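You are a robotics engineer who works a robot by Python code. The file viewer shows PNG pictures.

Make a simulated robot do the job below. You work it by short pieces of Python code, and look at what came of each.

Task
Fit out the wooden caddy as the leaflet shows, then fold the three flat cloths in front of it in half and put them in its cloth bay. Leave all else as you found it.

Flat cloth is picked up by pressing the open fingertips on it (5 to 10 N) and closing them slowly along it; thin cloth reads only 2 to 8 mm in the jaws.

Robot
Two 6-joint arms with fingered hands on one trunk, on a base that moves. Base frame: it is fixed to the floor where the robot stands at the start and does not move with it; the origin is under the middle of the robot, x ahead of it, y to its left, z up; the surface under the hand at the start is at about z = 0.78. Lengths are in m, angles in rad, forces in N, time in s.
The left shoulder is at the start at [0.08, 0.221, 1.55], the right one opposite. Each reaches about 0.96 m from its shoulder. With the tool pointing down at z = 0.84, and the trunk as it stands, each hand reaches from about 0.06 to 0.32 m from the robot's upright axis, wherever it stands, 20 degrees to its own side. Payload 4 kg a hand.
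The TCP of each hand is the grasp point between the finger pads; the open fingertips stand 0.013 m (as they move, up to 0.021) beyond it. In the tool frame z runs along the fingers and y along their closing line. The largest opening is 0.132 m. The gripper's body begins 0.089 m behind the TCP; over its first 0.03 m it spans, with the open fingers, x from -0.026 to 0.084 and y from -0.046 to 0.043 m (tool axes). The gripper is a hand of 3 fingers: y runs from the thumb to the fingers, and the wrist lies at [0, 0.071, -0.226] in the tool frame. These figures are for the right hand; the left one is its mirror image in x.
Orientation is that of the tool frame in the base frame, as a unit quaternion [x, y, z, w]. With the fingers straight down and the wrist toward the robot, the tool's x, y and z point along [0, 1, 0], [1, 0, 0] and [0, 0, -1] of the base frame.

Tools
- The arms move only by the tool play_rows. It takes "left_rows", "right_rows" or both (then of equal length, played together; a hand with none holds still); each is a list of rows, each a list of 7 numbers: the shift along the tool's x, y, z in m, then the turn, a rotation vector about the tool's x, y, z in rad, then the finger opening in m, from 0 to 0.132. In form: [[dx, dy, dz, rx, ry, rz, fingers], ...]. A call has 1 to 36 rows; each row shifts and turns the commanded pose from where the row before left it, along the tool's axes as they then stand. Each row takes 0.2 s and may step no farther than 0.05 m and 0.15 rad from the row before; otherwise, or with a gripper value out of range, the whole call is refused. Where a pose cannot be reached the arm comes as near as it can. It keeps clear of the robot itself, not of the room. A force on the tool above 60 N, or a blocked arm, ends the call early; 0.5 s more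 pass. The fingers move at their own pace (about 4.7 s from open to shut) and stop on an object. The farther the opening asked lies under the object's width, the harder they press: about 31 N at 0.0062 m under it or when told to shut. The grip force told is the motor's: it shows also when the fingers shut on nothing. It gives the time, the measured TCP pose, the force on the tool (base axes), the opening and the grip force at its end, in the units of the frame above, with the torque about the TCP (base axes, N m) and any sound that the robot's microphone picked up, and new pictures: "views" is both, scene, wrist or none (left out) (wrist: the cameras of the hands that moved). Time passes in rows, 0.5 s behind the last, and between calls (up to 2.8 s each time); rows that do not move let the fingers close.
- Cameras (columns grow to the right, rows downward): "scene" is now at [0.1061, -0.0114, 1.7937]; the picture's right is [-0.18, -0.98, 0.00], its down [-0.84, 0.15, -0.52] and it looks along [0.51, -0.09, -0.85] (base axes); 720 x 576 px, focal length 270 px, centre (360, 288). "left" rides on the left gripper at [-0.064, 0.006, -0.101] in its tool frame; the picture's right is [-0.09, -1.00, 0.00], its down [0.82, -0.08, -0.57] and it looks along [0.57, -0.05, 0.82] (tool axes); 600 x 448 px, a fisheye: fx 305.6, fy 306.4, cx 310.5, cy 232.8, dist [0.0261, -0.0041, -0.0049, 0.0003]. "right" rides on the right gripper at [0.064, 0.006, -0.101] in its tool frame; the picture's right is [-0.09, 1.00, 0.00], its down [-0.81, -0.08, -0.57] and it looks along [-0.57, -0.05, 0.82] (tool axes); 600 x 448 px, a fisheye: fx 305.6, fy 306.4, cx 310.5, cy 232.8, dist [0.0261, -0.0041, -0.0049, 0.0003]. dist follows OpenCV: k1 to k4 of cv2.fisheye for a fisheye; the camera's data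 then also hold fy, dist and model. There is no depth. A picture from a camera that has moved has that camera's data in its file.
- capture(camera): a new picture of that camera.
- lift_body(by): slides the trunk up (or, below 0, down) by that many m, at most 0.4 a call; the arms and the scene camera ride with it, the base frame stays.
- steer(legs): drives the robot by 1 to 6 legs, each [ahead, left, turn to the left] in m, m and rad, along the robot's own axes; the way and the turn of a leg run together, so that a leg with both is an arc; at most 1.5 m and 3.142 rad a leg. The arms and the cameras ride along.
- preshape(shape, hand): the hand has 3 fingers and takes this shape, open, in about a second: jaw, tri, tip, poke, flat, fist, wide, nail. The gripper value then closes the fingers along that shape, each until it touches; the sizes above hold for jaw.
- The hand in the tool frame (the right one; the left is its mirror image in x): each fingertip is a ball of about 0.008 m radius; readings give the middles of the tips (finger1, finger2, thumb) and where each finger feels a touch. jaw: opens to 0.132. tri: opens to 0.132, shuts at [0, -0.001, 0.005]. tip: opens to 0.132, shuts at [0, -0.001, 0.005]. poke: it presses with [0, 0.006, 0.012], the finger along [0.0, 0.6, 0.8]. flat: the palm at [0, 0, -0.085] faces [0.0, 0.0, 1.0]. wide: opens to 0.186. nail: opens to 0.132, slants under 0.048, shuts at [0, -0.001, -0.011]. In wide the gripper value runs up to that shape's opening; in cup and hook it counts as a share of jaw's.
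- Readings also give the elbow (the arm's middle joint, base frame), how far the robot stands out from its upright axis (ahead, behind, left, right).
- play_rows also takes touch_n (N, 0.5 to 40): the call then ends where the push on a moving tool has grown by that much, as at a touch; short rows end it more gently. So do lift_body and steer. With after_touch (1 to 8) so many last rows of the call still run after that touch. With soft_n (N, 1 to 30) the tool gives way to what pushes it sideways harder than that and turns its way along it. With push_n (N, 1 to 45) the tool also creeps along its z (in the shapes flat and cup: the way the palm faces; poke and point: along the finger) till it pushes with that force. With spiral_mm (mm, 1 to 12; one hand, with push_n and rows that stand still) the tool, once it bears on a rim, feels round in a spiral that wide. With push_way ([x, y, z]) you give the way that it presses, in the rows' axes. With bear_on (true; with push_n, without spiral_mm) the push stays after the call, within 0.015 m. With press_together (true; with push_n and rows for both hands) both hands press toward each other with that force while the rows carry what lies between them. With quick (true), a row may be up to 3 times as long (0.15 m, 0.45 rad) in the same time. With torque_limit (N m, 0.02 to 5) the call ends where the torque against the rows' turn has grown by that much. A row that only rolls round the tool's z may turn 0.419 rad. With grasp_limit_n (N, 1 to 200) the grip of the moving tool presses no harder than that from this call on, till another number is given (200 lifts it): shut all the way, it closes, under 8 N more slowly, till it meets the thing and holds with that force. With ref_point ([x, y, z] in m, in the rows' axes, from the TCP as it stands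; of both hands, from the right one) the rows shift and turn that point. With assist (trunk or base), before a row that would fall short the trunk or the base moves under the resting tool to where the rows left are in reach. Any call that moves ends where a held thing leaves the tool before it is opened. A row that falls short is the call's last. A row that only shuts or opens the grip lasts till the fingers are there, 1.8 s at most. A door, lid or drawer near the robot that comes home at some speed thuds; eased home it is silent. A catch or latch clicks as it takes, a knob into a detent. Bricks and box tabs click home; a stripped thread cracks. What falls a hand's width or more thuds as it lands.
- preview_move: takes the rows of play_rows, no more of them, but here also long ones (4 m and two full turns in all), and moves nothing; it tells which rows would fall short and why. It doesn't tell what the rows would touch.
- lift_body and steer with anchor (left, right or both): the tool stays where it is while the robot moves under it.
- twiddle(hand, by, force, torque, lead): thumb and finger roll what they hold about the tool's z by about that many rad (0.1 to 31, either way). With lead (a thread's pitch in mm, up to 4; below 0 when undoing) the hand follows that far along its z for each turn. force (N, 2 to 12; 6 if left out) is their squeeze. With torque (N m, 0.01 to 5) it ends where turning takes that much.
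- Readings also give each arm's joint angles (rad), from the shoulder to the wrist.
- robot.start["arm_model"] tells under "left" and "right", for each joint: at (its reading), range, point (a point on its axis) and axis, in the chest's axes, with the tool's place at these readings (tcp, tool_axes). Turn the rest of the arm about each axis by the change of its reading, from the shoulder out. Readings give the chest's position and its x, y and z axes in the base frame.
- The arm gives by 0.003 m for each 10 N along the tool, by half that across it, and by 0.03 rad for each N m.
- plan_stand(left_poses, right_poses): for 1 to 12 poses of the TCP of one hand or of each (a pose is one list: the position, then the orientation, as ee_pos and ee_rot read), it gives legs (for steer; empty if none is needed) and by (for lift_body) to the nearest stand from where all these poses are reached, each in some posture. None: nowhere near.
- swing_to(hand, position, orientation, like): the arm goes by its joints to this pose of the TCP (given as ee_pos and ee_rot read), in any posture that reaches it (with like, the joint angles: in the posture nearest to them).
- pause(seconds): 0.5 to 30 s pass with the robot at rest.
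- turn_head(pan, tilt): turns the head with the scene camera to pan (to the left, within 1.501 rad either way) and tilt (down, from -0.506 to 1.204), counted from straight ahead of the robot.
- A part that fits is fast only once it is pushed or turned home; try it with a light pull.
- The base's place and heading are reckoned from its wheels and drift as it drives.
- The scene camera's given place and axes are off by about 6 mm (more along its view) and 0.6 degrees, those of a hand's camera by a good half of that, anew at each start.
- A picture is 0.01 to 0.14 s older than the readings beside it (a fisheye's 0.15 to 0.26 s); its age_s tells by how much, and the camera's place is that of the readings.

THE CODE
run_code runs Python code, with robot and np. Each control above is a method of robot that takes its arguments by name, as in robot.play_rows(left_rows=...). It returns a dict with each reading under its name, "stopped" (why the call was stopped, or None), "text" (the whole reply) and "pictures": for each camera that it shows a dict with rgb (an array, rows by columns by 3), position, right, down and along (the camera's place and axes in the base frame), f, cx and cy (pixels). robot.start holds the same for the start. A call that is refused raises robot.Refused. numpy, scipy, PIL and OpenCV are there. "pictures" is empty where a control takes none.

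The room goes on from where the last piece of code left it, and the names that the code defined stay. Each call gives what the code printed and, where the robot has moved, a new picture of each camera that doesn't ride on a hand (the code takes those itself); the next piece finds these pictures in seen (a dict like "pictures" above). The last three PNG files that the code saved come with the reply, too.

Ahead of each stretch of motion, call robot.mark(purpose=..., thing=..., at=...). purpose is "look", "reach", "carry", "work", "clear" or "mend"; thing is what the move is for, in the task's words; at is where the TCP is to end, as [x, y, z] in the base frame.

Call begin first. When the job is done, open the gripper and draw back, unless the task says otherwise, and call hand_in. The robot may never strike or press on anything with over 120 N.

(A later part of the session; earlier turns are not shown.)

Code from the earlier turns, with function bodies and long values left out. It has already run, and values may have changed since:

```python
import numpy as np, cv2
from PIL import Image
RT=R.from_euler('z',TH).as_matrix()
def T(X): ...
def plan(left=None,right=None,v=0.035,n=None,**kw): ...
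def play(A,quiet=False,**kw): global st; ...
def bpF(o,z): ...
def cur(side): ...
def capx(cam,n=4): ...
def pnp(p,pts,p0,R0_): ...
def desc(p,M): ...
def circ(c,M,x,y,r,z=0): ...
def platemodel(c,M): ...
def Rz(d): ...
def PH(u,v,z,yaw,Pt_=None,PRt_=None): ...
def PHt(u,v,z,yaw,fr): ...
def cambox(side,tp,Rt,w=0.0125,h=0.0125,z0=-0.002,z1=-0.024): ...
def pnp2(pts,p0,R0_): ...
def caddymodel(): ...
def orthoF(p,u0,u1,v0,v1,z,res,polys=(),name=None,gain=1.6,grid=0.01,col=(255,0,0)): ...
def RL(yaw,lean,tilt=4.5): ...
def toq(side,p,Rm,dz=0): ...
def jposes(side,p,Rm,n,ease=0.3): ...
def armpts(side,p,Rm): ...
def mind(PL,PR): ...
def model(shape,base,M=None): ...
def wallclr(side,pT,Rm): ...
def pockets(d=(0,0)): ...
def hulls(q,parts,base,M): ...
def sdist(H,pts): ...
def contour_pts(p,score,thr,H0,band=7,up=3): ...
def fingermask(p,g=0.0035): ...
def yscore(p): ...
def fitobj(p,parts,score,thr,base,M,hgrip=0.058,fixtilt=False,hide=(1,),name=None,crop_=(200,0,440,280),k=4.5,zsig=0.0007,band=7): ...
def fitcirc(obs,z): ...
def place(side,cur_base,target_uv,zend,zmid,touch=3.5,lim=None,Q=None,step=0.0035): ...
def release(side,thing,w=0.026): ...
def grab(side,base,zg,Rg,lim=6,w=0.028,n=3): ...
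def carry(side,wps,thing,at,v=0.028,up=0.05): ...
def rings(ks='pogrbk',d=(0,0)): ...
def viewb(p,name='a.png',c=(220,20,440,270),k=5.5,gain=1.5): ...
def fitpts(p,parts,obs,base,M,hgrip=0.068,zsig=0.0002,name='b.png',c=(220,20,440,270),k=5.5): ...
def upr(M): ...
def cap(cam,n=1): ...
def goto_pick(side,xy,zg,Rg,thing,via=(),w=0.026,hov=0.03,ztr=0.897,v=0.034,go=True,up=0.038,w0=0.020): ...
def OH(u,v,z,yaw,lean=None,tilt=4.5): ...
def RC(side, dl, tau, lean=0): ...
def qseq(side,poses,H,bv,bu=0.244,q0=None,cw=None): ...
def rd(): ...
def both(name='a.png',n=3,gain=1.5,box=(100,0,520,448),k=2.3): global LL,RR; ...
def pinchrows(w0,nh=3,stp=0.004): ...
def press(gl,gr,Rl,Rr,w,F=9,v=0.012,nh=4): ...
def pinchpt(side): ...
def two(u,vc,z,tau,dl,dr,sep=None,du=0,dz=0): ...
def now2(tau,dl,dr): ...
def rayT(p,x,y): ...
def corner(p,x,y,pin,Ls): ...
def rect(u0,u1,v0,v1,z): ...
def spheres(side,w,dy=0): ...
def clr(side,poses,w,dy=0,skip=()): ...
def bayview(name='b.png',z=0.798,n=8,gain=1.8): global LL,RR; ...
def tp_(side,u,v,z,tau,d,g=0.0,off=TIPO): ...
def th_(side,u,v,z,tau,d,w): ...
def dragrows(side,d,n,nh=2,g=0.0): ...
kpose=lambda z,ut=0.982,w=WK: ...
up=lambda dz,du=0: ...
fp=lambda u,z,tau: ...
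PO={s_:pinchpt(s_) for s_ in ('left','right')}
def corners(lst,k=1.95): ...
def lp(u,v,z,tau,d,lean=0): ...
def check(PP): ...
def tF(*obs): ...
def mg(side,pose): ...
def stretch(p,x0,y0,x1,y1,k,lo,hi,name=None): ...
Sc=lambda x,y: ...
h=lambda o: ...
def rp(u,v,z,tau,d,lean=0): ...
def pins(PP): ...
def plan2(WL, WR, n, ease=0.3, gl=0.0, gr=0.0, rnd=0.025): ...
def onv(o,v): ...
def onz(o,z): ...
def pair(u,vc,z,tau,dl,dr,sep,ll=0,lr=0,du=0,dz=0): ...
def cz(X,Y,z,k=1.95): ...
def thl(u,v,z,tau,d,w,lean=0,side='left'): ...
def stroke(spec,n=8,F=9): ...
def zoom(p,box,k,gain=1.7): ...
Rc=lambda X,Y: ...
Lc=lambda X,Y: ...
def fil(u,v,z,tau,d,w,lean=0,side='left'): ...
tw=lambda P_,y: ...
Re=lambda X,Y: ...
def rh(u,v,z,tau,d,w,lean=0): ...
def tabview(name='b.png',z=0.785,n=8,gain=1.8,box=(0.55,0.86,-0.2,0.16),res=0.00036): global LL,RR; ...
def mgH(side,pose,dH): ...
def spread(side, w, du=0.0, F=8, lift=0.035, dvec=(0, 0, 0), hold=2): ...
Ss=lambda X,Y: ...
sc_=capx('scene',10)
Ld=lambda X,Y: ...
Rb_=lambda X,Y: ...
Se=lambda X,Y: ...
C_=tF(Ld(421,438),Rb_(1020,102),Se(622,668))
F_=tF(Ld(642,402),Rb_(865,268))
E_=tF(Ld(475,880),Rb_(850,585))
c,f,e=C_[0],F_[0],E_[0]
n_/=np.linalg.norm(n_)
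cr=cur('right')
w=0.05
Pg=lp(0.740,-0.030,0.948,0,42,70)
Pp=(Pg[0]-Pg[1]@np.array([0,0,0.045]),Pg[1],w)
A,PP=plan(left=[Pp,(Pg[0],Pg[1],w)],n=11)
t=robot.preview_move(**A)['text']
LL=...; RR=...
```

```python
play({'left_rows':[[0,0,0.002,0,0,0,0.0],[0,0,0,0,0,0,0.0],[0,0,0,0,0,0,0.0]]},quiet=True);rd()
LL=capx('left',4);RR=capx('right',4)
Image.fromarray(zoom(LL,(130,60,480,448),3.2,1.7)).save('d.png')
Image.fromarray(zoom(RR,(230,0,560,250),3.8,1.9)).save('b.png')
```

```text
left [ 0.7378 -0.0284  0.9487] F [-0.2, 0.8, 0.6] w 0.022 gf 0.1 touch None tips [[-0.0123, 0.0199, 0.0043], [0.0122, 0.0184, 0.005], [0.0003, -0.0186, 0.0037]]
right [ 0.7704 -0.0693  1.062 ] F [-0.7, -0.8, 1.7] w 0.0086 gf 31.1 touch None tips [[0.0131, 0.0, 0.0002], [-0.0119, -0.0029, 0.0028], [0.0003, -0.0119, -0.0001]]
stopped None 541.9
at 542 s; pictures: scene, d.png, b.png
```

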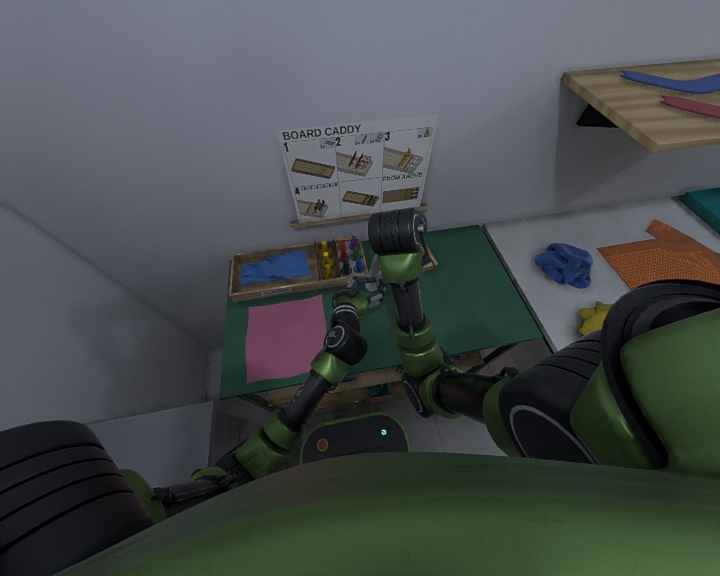

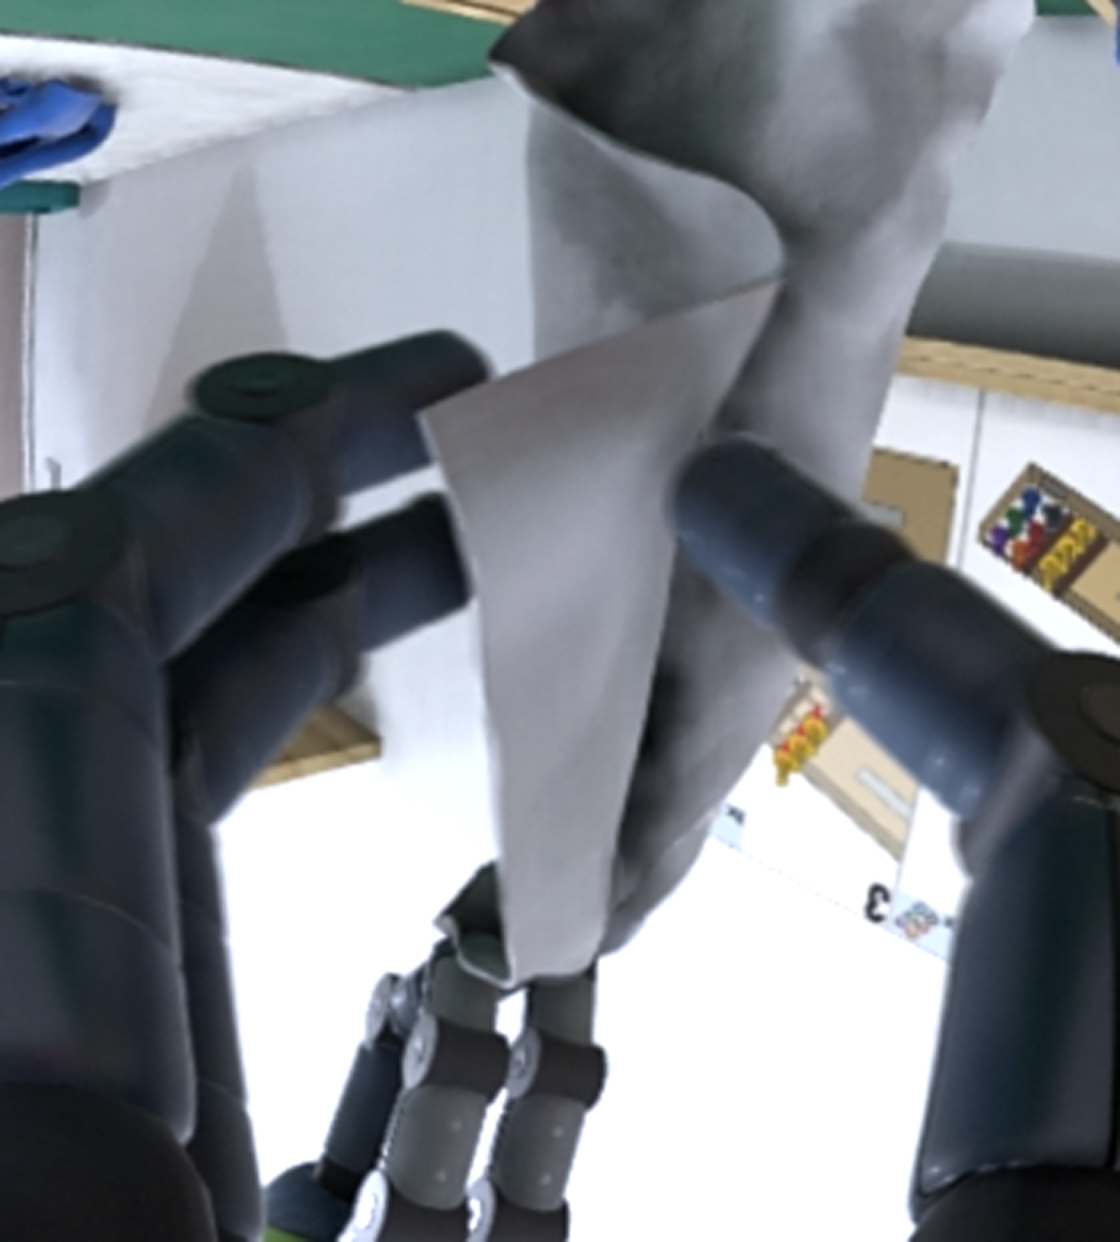

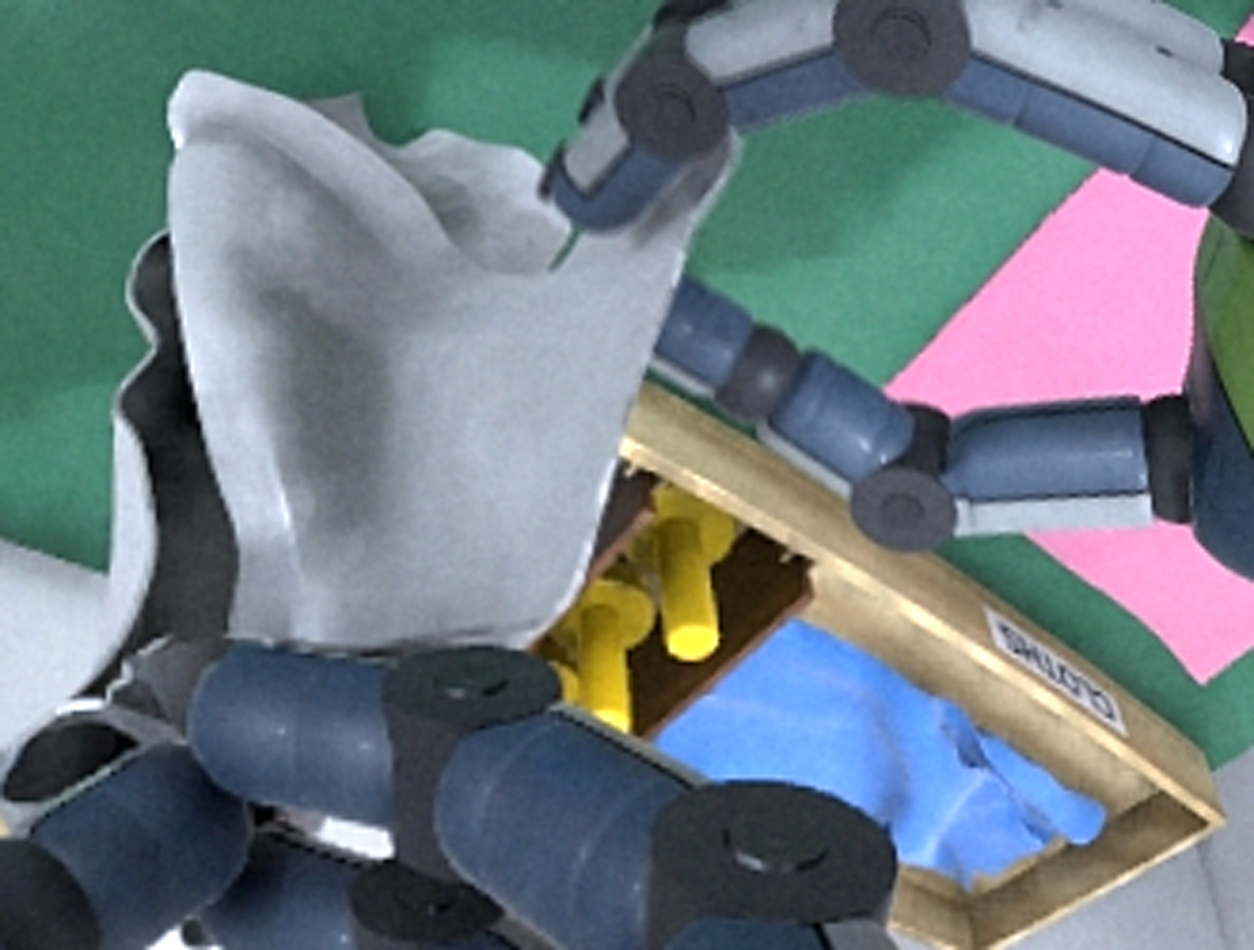

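```python
play({'left_rows':[[0,0,0,0,0,0,0.0]]*2},quiet=True);rd()
PO['left']=pinchpt('left');print(PO)
WL=[lp(0.745,0.015,0.965,2,32,58),lp(0.76,0.055,1.0,6,20,42),lp(0.775,0.07,1.045,10,10,26)]
WR=[rp(0.775,-0.07,1.058,17,57,10),rp(0.775,-0.065,1.055,16,52,11),rp(0.775,-0.062,1.05,14,45,12)]
A,PP=plan2(WL,WR,12,rnd=0.03);check(PP);print(pins(PP)[2].round(3))
t=robot.preview_move(**A)['text'];print(t[:60])
```

```text
left [ 0.7377 -0.0284  0.9487] F [-0.3, 0.7, 0.4] w 0.0 gf 31.1 touch None tips [[-0.0117, 0.0058, 0.0053], [0.0127, 0.0018, 0.0047], [-0.0002, -0.0044, 0.0048]]
right [ 0.7704 -0.0693  1.062 ] F [-0.9, -0.7, 1.6] w 0.0086 gf 31.1 touch None tips [[0.0131, 0.0, 0.0002], [-0.0119, -0.0029, 0.0028], [0.0003, -0.0119, -0.0001]]
stopped None 545.6
{'left': array([ 0.00015, -0.0003 ,  0.0049 ]), 'right': array([ 0.   , -0.007,  0.003])}
left [0.58 0.53 0.48 0.43 0.39 0.37 0.35 0.34 0.34 0.34 0.35 0.35] dq 0.24 [-0.47  0.24  0.    2.21 -0.17 -1.48 -2.43]
right [0.19 0.2  0.2  0.19 0.19 0.19 0.19 0.18 0.18 0.18 0.18 0.18] dq 0.03 [-0.24  0.16  0.    2.38 -0.54 -1.7  -2.3 ]
arms [0.16 0.16 0.16 0.16 0.16 0.16 0.16 0.16 0.15 0.15 0.15 0.15]
[0.125 0.125 0.126 0.128 0.128 0.129 0.13  0.131 0.13  0.13  0.131 0.132]
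every row is in reach
left fingertips at the last pose, as n
at 546 s; pictures: scene
```

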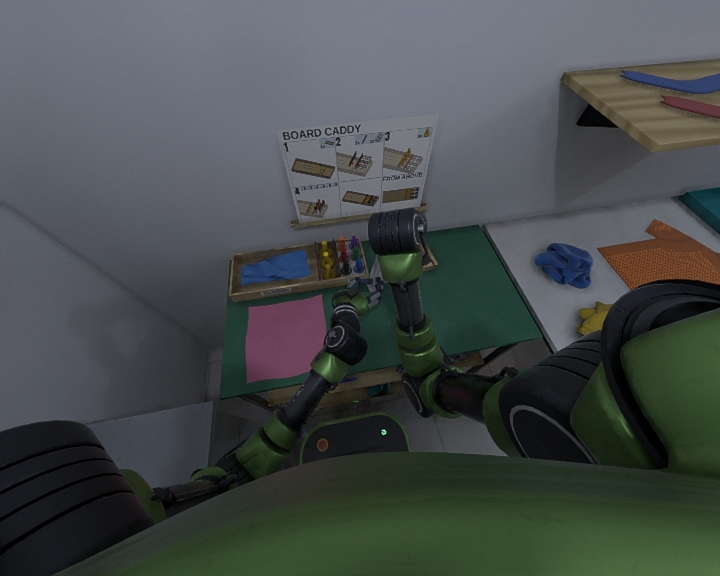

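```python
A,PP=plan2(WL,WR,15,rnd=0.03)
robot.mark(purpose='mend',thing='white cloth',at=[float(x) for x in WL[-1][0]])
play(A,quiet=True);rd()
```

```text
left [0.7729 0.0709 1.0491] F [-0.5, -5.7, -0.9] w 0.0 gf 31.2 touch None tips [[-0.0117, 0.0058, 0.0053], [0.0127, 0.0018, 0.0047], [0.0002, -0.0044, 0.0038]]
right [ 0.7684 -0.056   1.0517] F [-0.9, 4.5, 2.3] w 0.0081 gf 30.8 touch None tips [[0.0131, 0.0, 0.0002], [-0.0119, -0.0029, 0.0028], [0.0003, -0.0119, -0.0001]]
stopped None 552.6
at 553 s; pictures: scene
```

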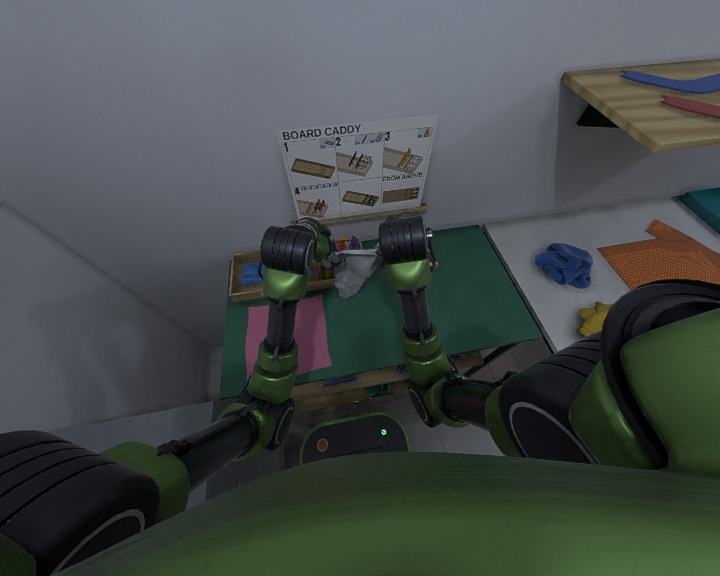

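```python
both('a.png',n=4,box=(60,0,560,448),k=1.95,gain=1.7)
sc_=capx('scene',10)
Image.fromarray(zoom(sc_,(310,220,430,330),10,1.9)).save('e.png')
```

```text
at 556 s; pictures: a.png, e.png
```

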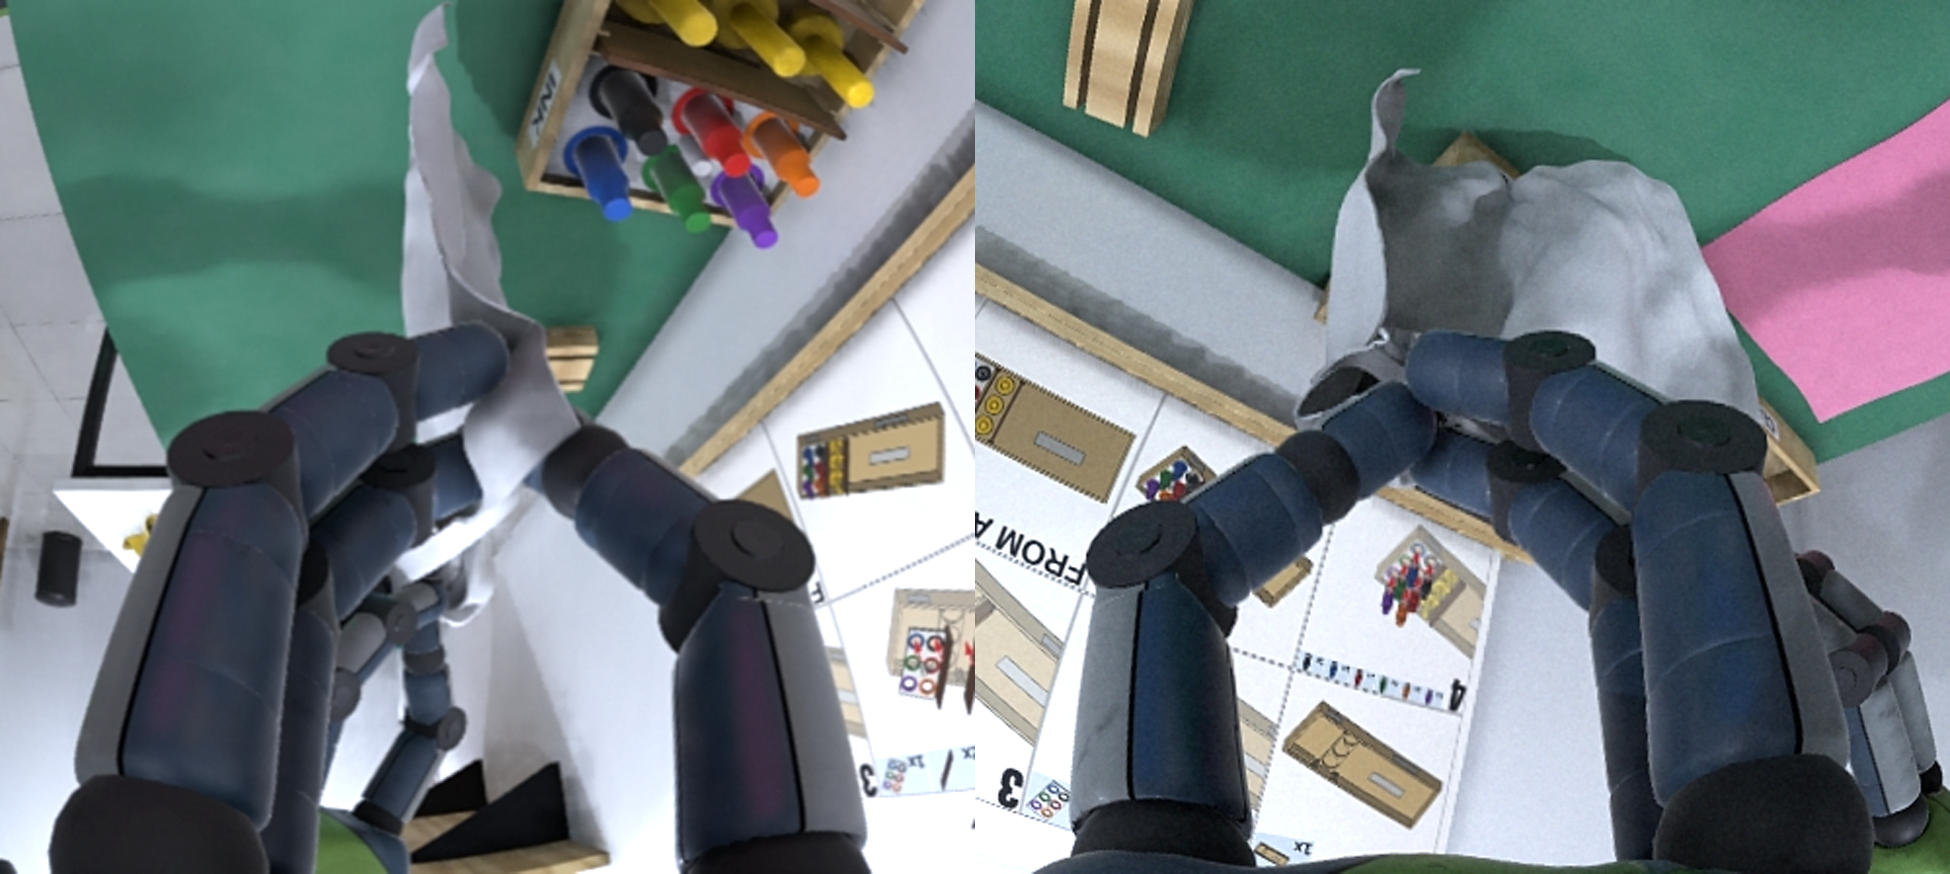

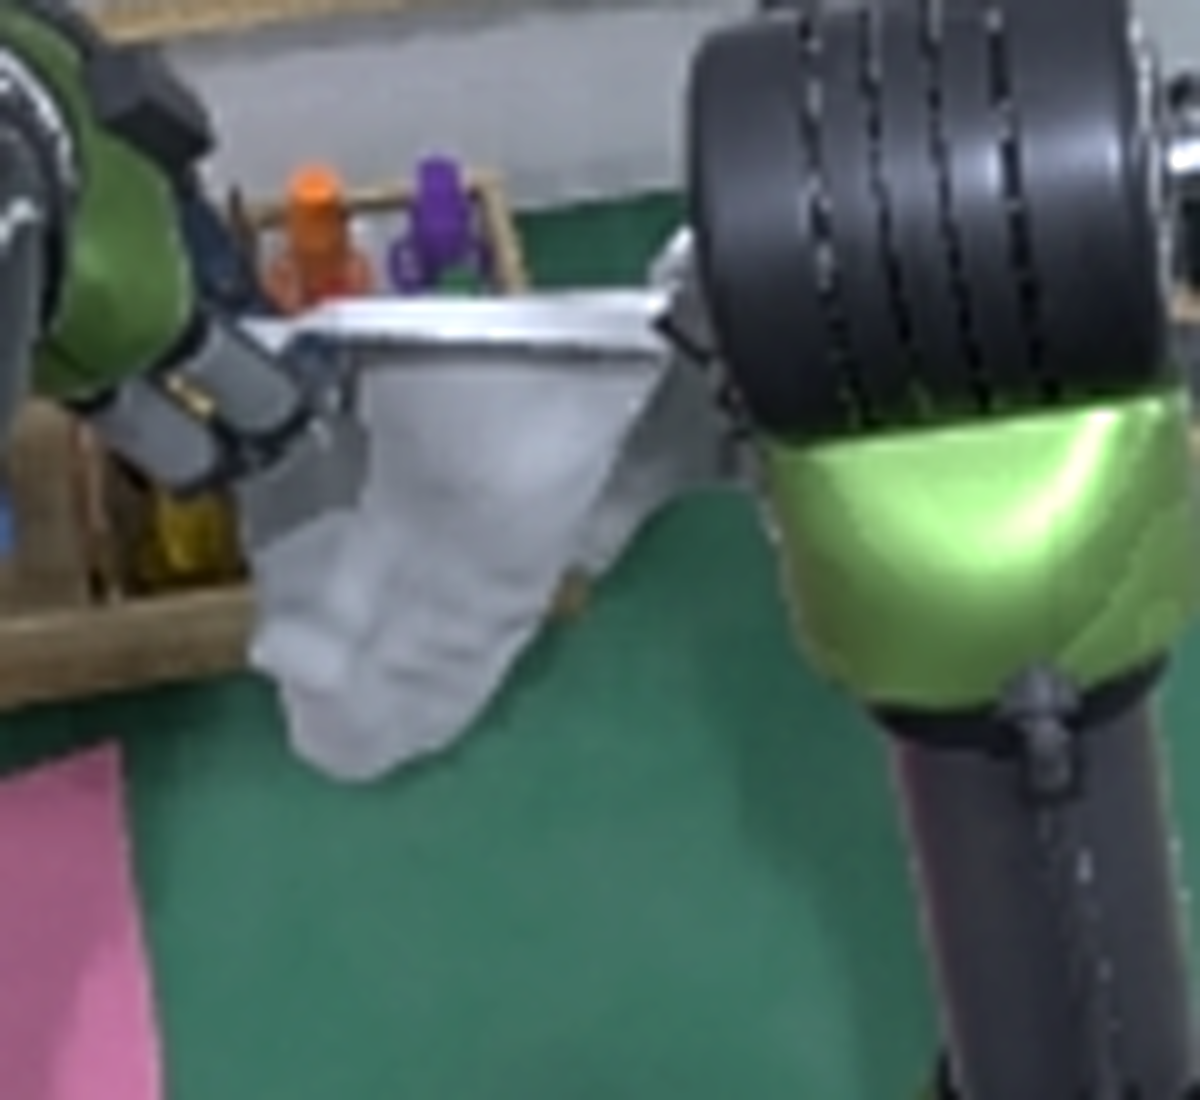

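```python
Lx=lambda X,Y:(LL,60+X/1.95,Y/1.95);Rx=lambda X,Y:(RR,60+(X-975)/1.95,Y/1.95);Se=lambda X,Y:(sc_,310+X/10,220+Y/10)
for z in (0.80,0.83,0.86,0.89):
    print(z,'U_L',bpF(Rx(1418,70),z).round(3),'left cam tip',bpF(Lx(447,3),z).round(3),'scene bottom',bpF(Se(360,782),z).round(3),bpF(Se(255,660),z).round(3),'R:',bpF(Rx(1580,162),z).round(3),bpF(Rx(1675,200),z).round(3))
Image.fromarray(zoom(RR,(200,0,480,240),4.5,1.9)).save('d.png')
```

```text
0.8 U_L [ 0.83  -0.082  0.8  ] left cam tip [0.785 0.062 0.8  ] scene bottom [0.787 0.057 0.8  ] [0.841 0.086 0.8  ] R: [0.811 0.024 0.8  ] [0.785 0.082 0.8  ]
0.83 U_L [ 0.816 -0.085  0.83 ] left cam tip [0.78  0.073 0.83 ] scene bottom [0.77  0.059 0.83 ] [0.822 0.086 0.83 ] R: [0.799 0.011 0.83 ] [0.775 0.064 0.83 ]
0.86 U_L [ 0.803 -0.087  0.86 ] left cam tip [0.776 0.083 0.86 ] scene bottom [0.754 0.06  0.86 ] [0.804 0.086 0.86 ] R: [ 0.787 -0.001  0.86 ] [0.766 0.046 0.86 ]
0.89 U_L [ 0.789 -0.09   0.89 ] left cam tip [0.771 0.094 0.89 ] scene bottom [0.737 0.061 0.89 ] [0.785 0.086 0.89 ] R: [ 0.775 -0.014  0.89 ] [0.756 0.028 0.89 ]
at 556 s; pictures: d.png
```

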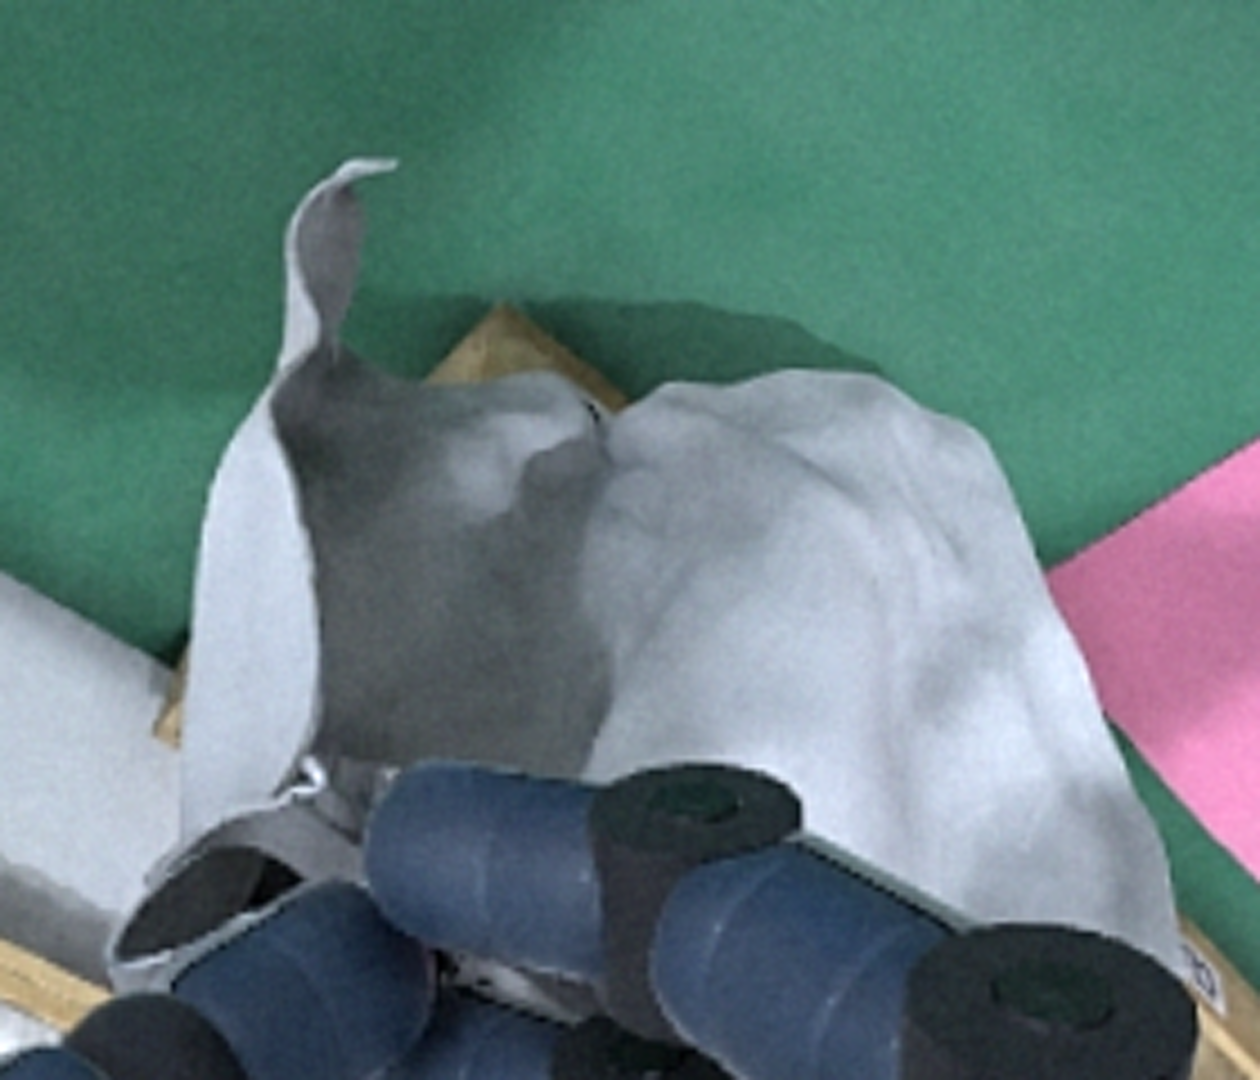

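```python
WL=[lp(0.795,0.086,1.03,10,10,28),lp(0.775,0.088,0.985,10,9,29),lp(0.665,0.090,0.875,12,7,30),lp(0.592,0.092,0.808,16,5,30)]
WR=[rp(0.795,-0.034,1.025,10,30,12),rp(0.775,-0.030,0.975,8,28,12),rp(0.668,-0.032,0.865,2,45,8),rp(0.598,-0.034,0.800,-1,68,1)]
A,PP=plan2(WL,WR,20,rnd=0.03);check(PP);print(pins(PP)[2].round(3))
print(clr('left',PP['left'],0),clr('right',PP['right'],0))
t=robot.preview_move(**A)['text'];print(t[:160])
```

```text
left [0.35 0.36 0.37 0.38 0.39 0.39 0.39 0.38 0.36 0.35 0.35 0.35 0.35 0.36 0.38 0.39 0.41 0.42 0.43 0.44] dq 0.08 [-0.73 -0.53  0.    2.13 -0.58 -0.59 -1.89]
right [0.19 0.2  0.22 0.25 0.28 0.3  0.31 0.31 0.3  0.3  0.31 0.32 0.34 0.36 0.31 0.25 0.2  0.16 0.14 0.12] dq 0.09 [-0.55 -0.24  0.    2.07 -0.73 -1.88 -1.61]
arms [0.15 0.15 0.15 0.15 0.15 0.14 0.14 0.14 0.14 0.14 0.14 0.14 0.14 0.14 0.14 0.14 0.14 0.14 0.14 0.14]
[0.129 0.127 0.125 0.123 0.121 0.119 0.119 0.119 0.12  0.12  0.121 0.122 0.122 0.123 0.124 0.125 0.125 0.126 0.126 0.126]
[('table', (0.0098, 19)), ('bott', (0.1402, 7)), ('pegs', (0.1406, 7))] [('table', (0.0085, 19)), ('bott', (0.1319, 7)), ('front', (0.1436, 8))]
every row is in reach
left fingertips at the last pose, as now bent (base frame): [[0.577, 0.156, 0.798], [0.58, 0.137, 0.812], [0.587, 0.149, 0.809]]
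right fin
at 559 s; pictures: scene
```

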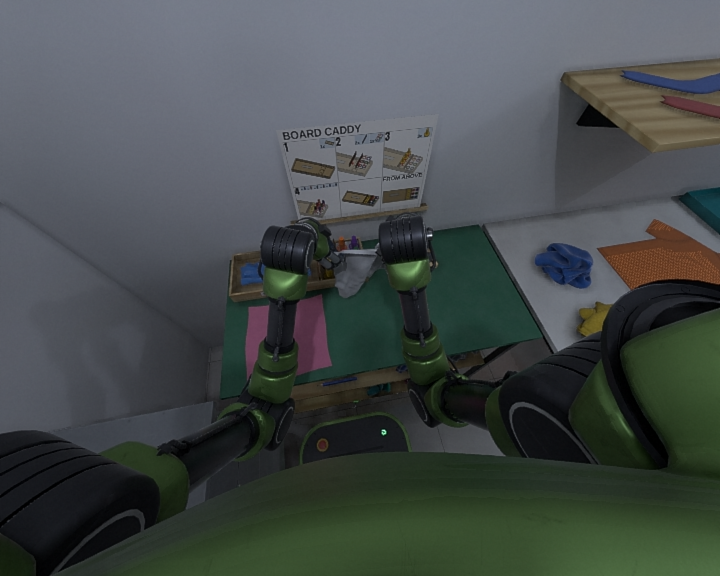

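```python
robot.mark(purpose='mend',thing='white cloth',at=[float(x) for x in WL[-1][0]])
play(A,quiet=True);rd()
both('a.png',n=4,box=(60,0,560,448),k=1.95,gain=1.7)
sc_=capx('scene',10)
Image.fromarray(zoom(sc_,(300,270,450,400),8,1.9)).save('e.png')
```

```text
left [0.5907 0.0941 0.8109] F [0.9, -2.0, 0.9] w 0.0 gf 31.1 touch None tips [[-0.0117, 0.0058, 0.0053], [0.0127, 0.0018, 0.0047], [0.0002, -0.0044, 0.0038]]
right [ 0.5936 -0.0283  0.8043] F [0.5, 1.6, 1.1] w 0.0073 gf 31.3 touch None tips [[0.0114, 0.0013, 0.0011], [-0.0118, -0.0024, 0.0041], [-0.0002, -0.0114, -0.0003]]
stopped None 563.4
at 565 s; pictures: scene, a.png, e.png
```

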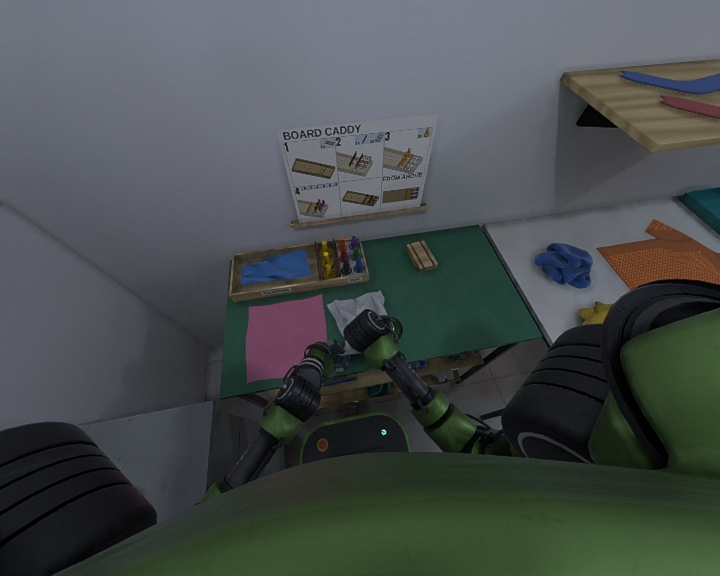

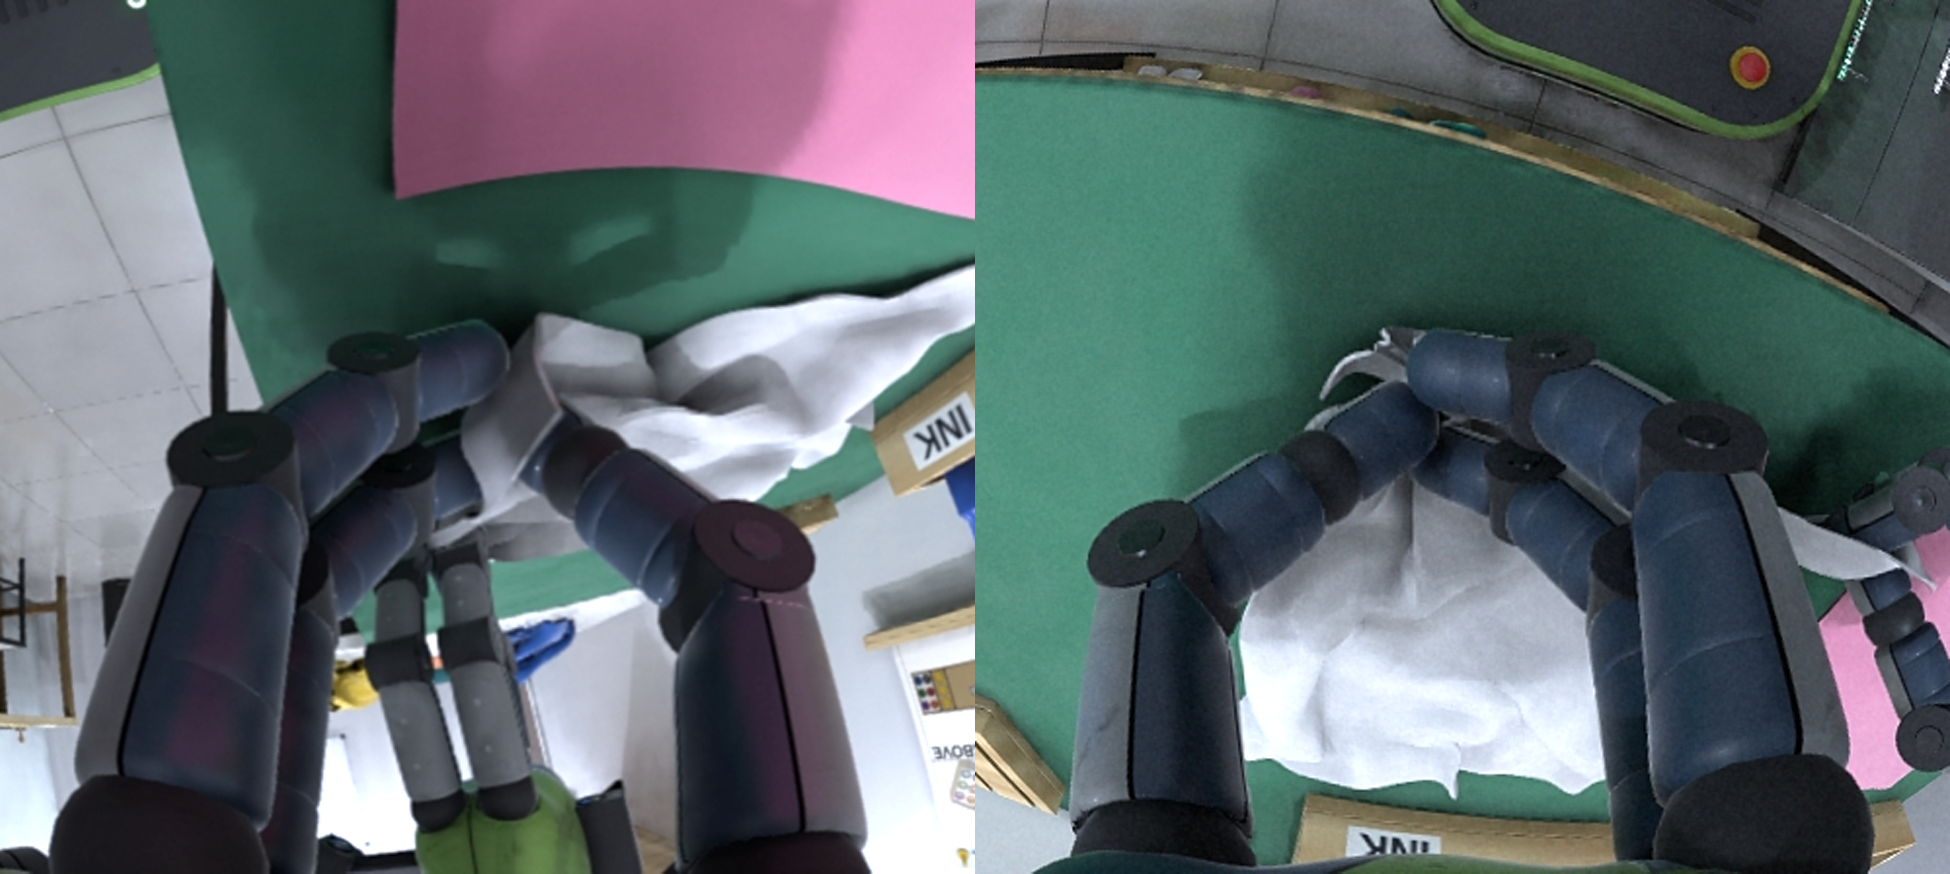

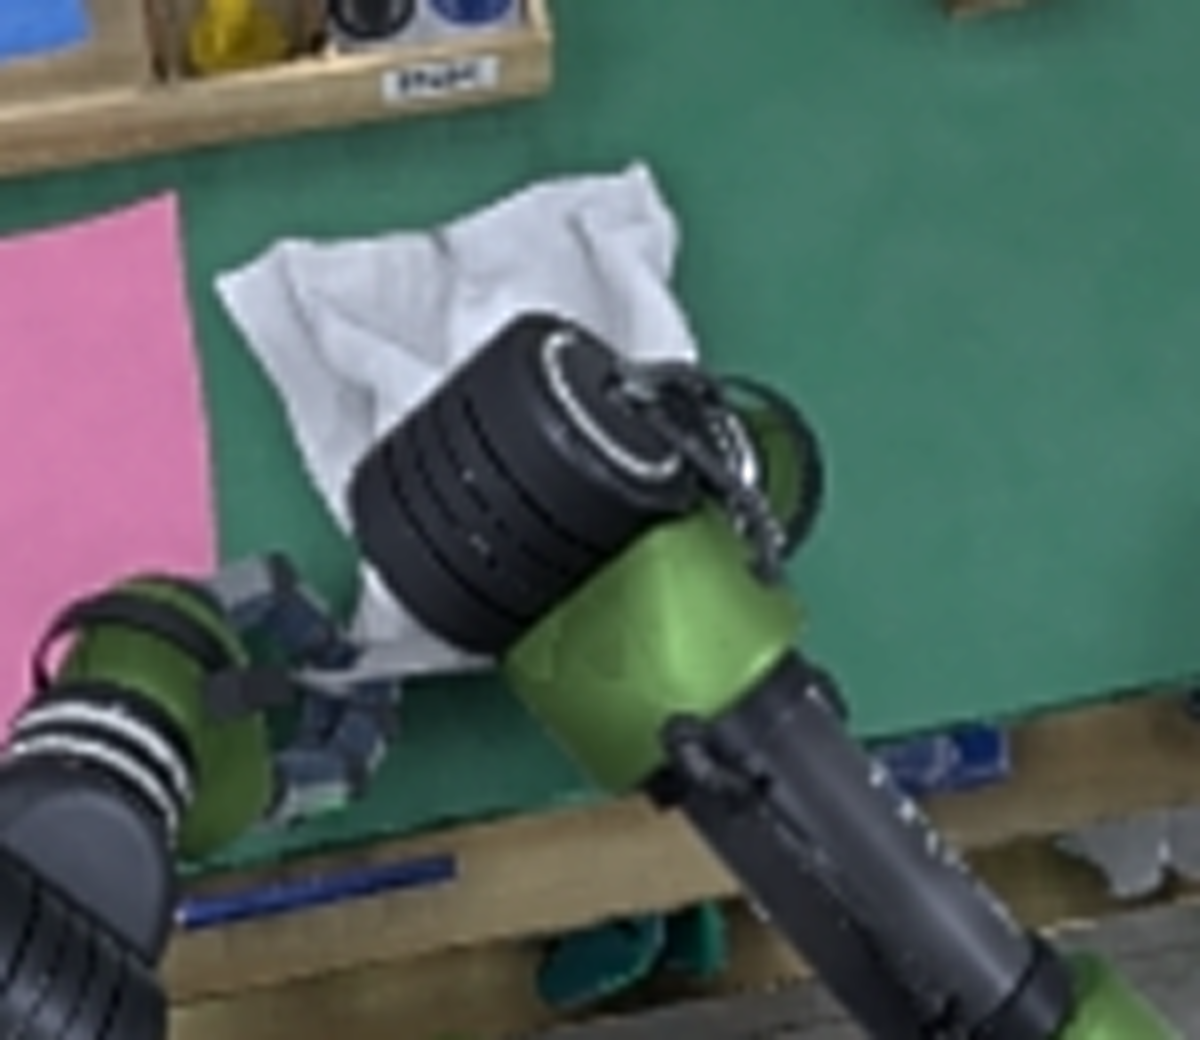

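```python
w=0.088
p,M=cur('right')
play({'right_rows':[[*map(float,M.T@np.array([0,0,-0.004])),0,0,0,0.0]]+[[0,0,0,0,0,0,0.0]]*3},quiet=True,push_n=7);rd()
p,M=cur('right');t=lambda a:[float(x) for x in M.T@(RT@np.array(a))]
D=np.array([-0.014,-0.040,0])
rows=[t(D*0.3)+[0,0,0,w],t(D*0.3)+[0,0,0,w],t(D*0.25)+[0,0,0,w],t(D*0.15+[0,0,0.0003])+[0,0,0,w],t([0,0,0.0005])+[0,0,0,w],t([0,0,0.012])+[0,0,0,w],t([0.005,-0.005,0.018])+[0,0,0,w],t([0.005,-0.005,0.012])+[0,0,0,w]]
tx=robot.preview_move(right_rows=rows)['text'];print(tx[:100])
if tx.startswith('every'):
    play({'right_rows':rows},quiet=True);rd()
    RR=capx('right',4)
    Image.fromarray(zoom(RR,(60,60,600,448),3,1.7)).save('d.png')
    sc_=capx('scene',10)
    Image.fromarray(zoom(sc_,(300,270,450,400),8,1.9)).save('e.png')
```

```text
left [0.5905 0.0942 0.8109] F [0.6, -2.5, 0.3] w 0.0 gf 31.3 touch None tips [[-0.0117, 0.0058, 0.0053], [0.0127, 0.0018, 0.0047], [0.0002, -0.0044, 0.0038]]
right [ 0.5939 -0.0283  0.7998] F [-1.0, 3.1, 4.3] w 0.0073 gf 31.0 touch None tips [[0.0114, 0.0013, 0.0011], [-0.0118, -0.0024, 0.0041], [-0.0002, -0.0114, -0.0003]]
stopped None 569.2
every row is in reach
right fingertips at the last pose, as now bent (base frame): [[0.582, -0.028, 
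left [0.5905 0.0945 0.8111] F [0.8, -0.6, 1.3] w 0.0 gf 31.0 touch None tips [[-0.0117, 0.0058, 0.0053], [0.0127, 0.0018, 0.0047], [0.0002, -0.0044, 0.0038]]
right [ 0.5907 -0.0791  0.8406] F [0.1, 0.0, 0.6] w 0.0869 gf 0.1 touch None tips [[0.0124, 0.0529, 0.0044], [-0.0129, 0.0523, 0.005], [-0.0002, -0.0528, 0.0038]]
stopped None 572.3
at 574 s; pictures: scene, d.png, e.png
```

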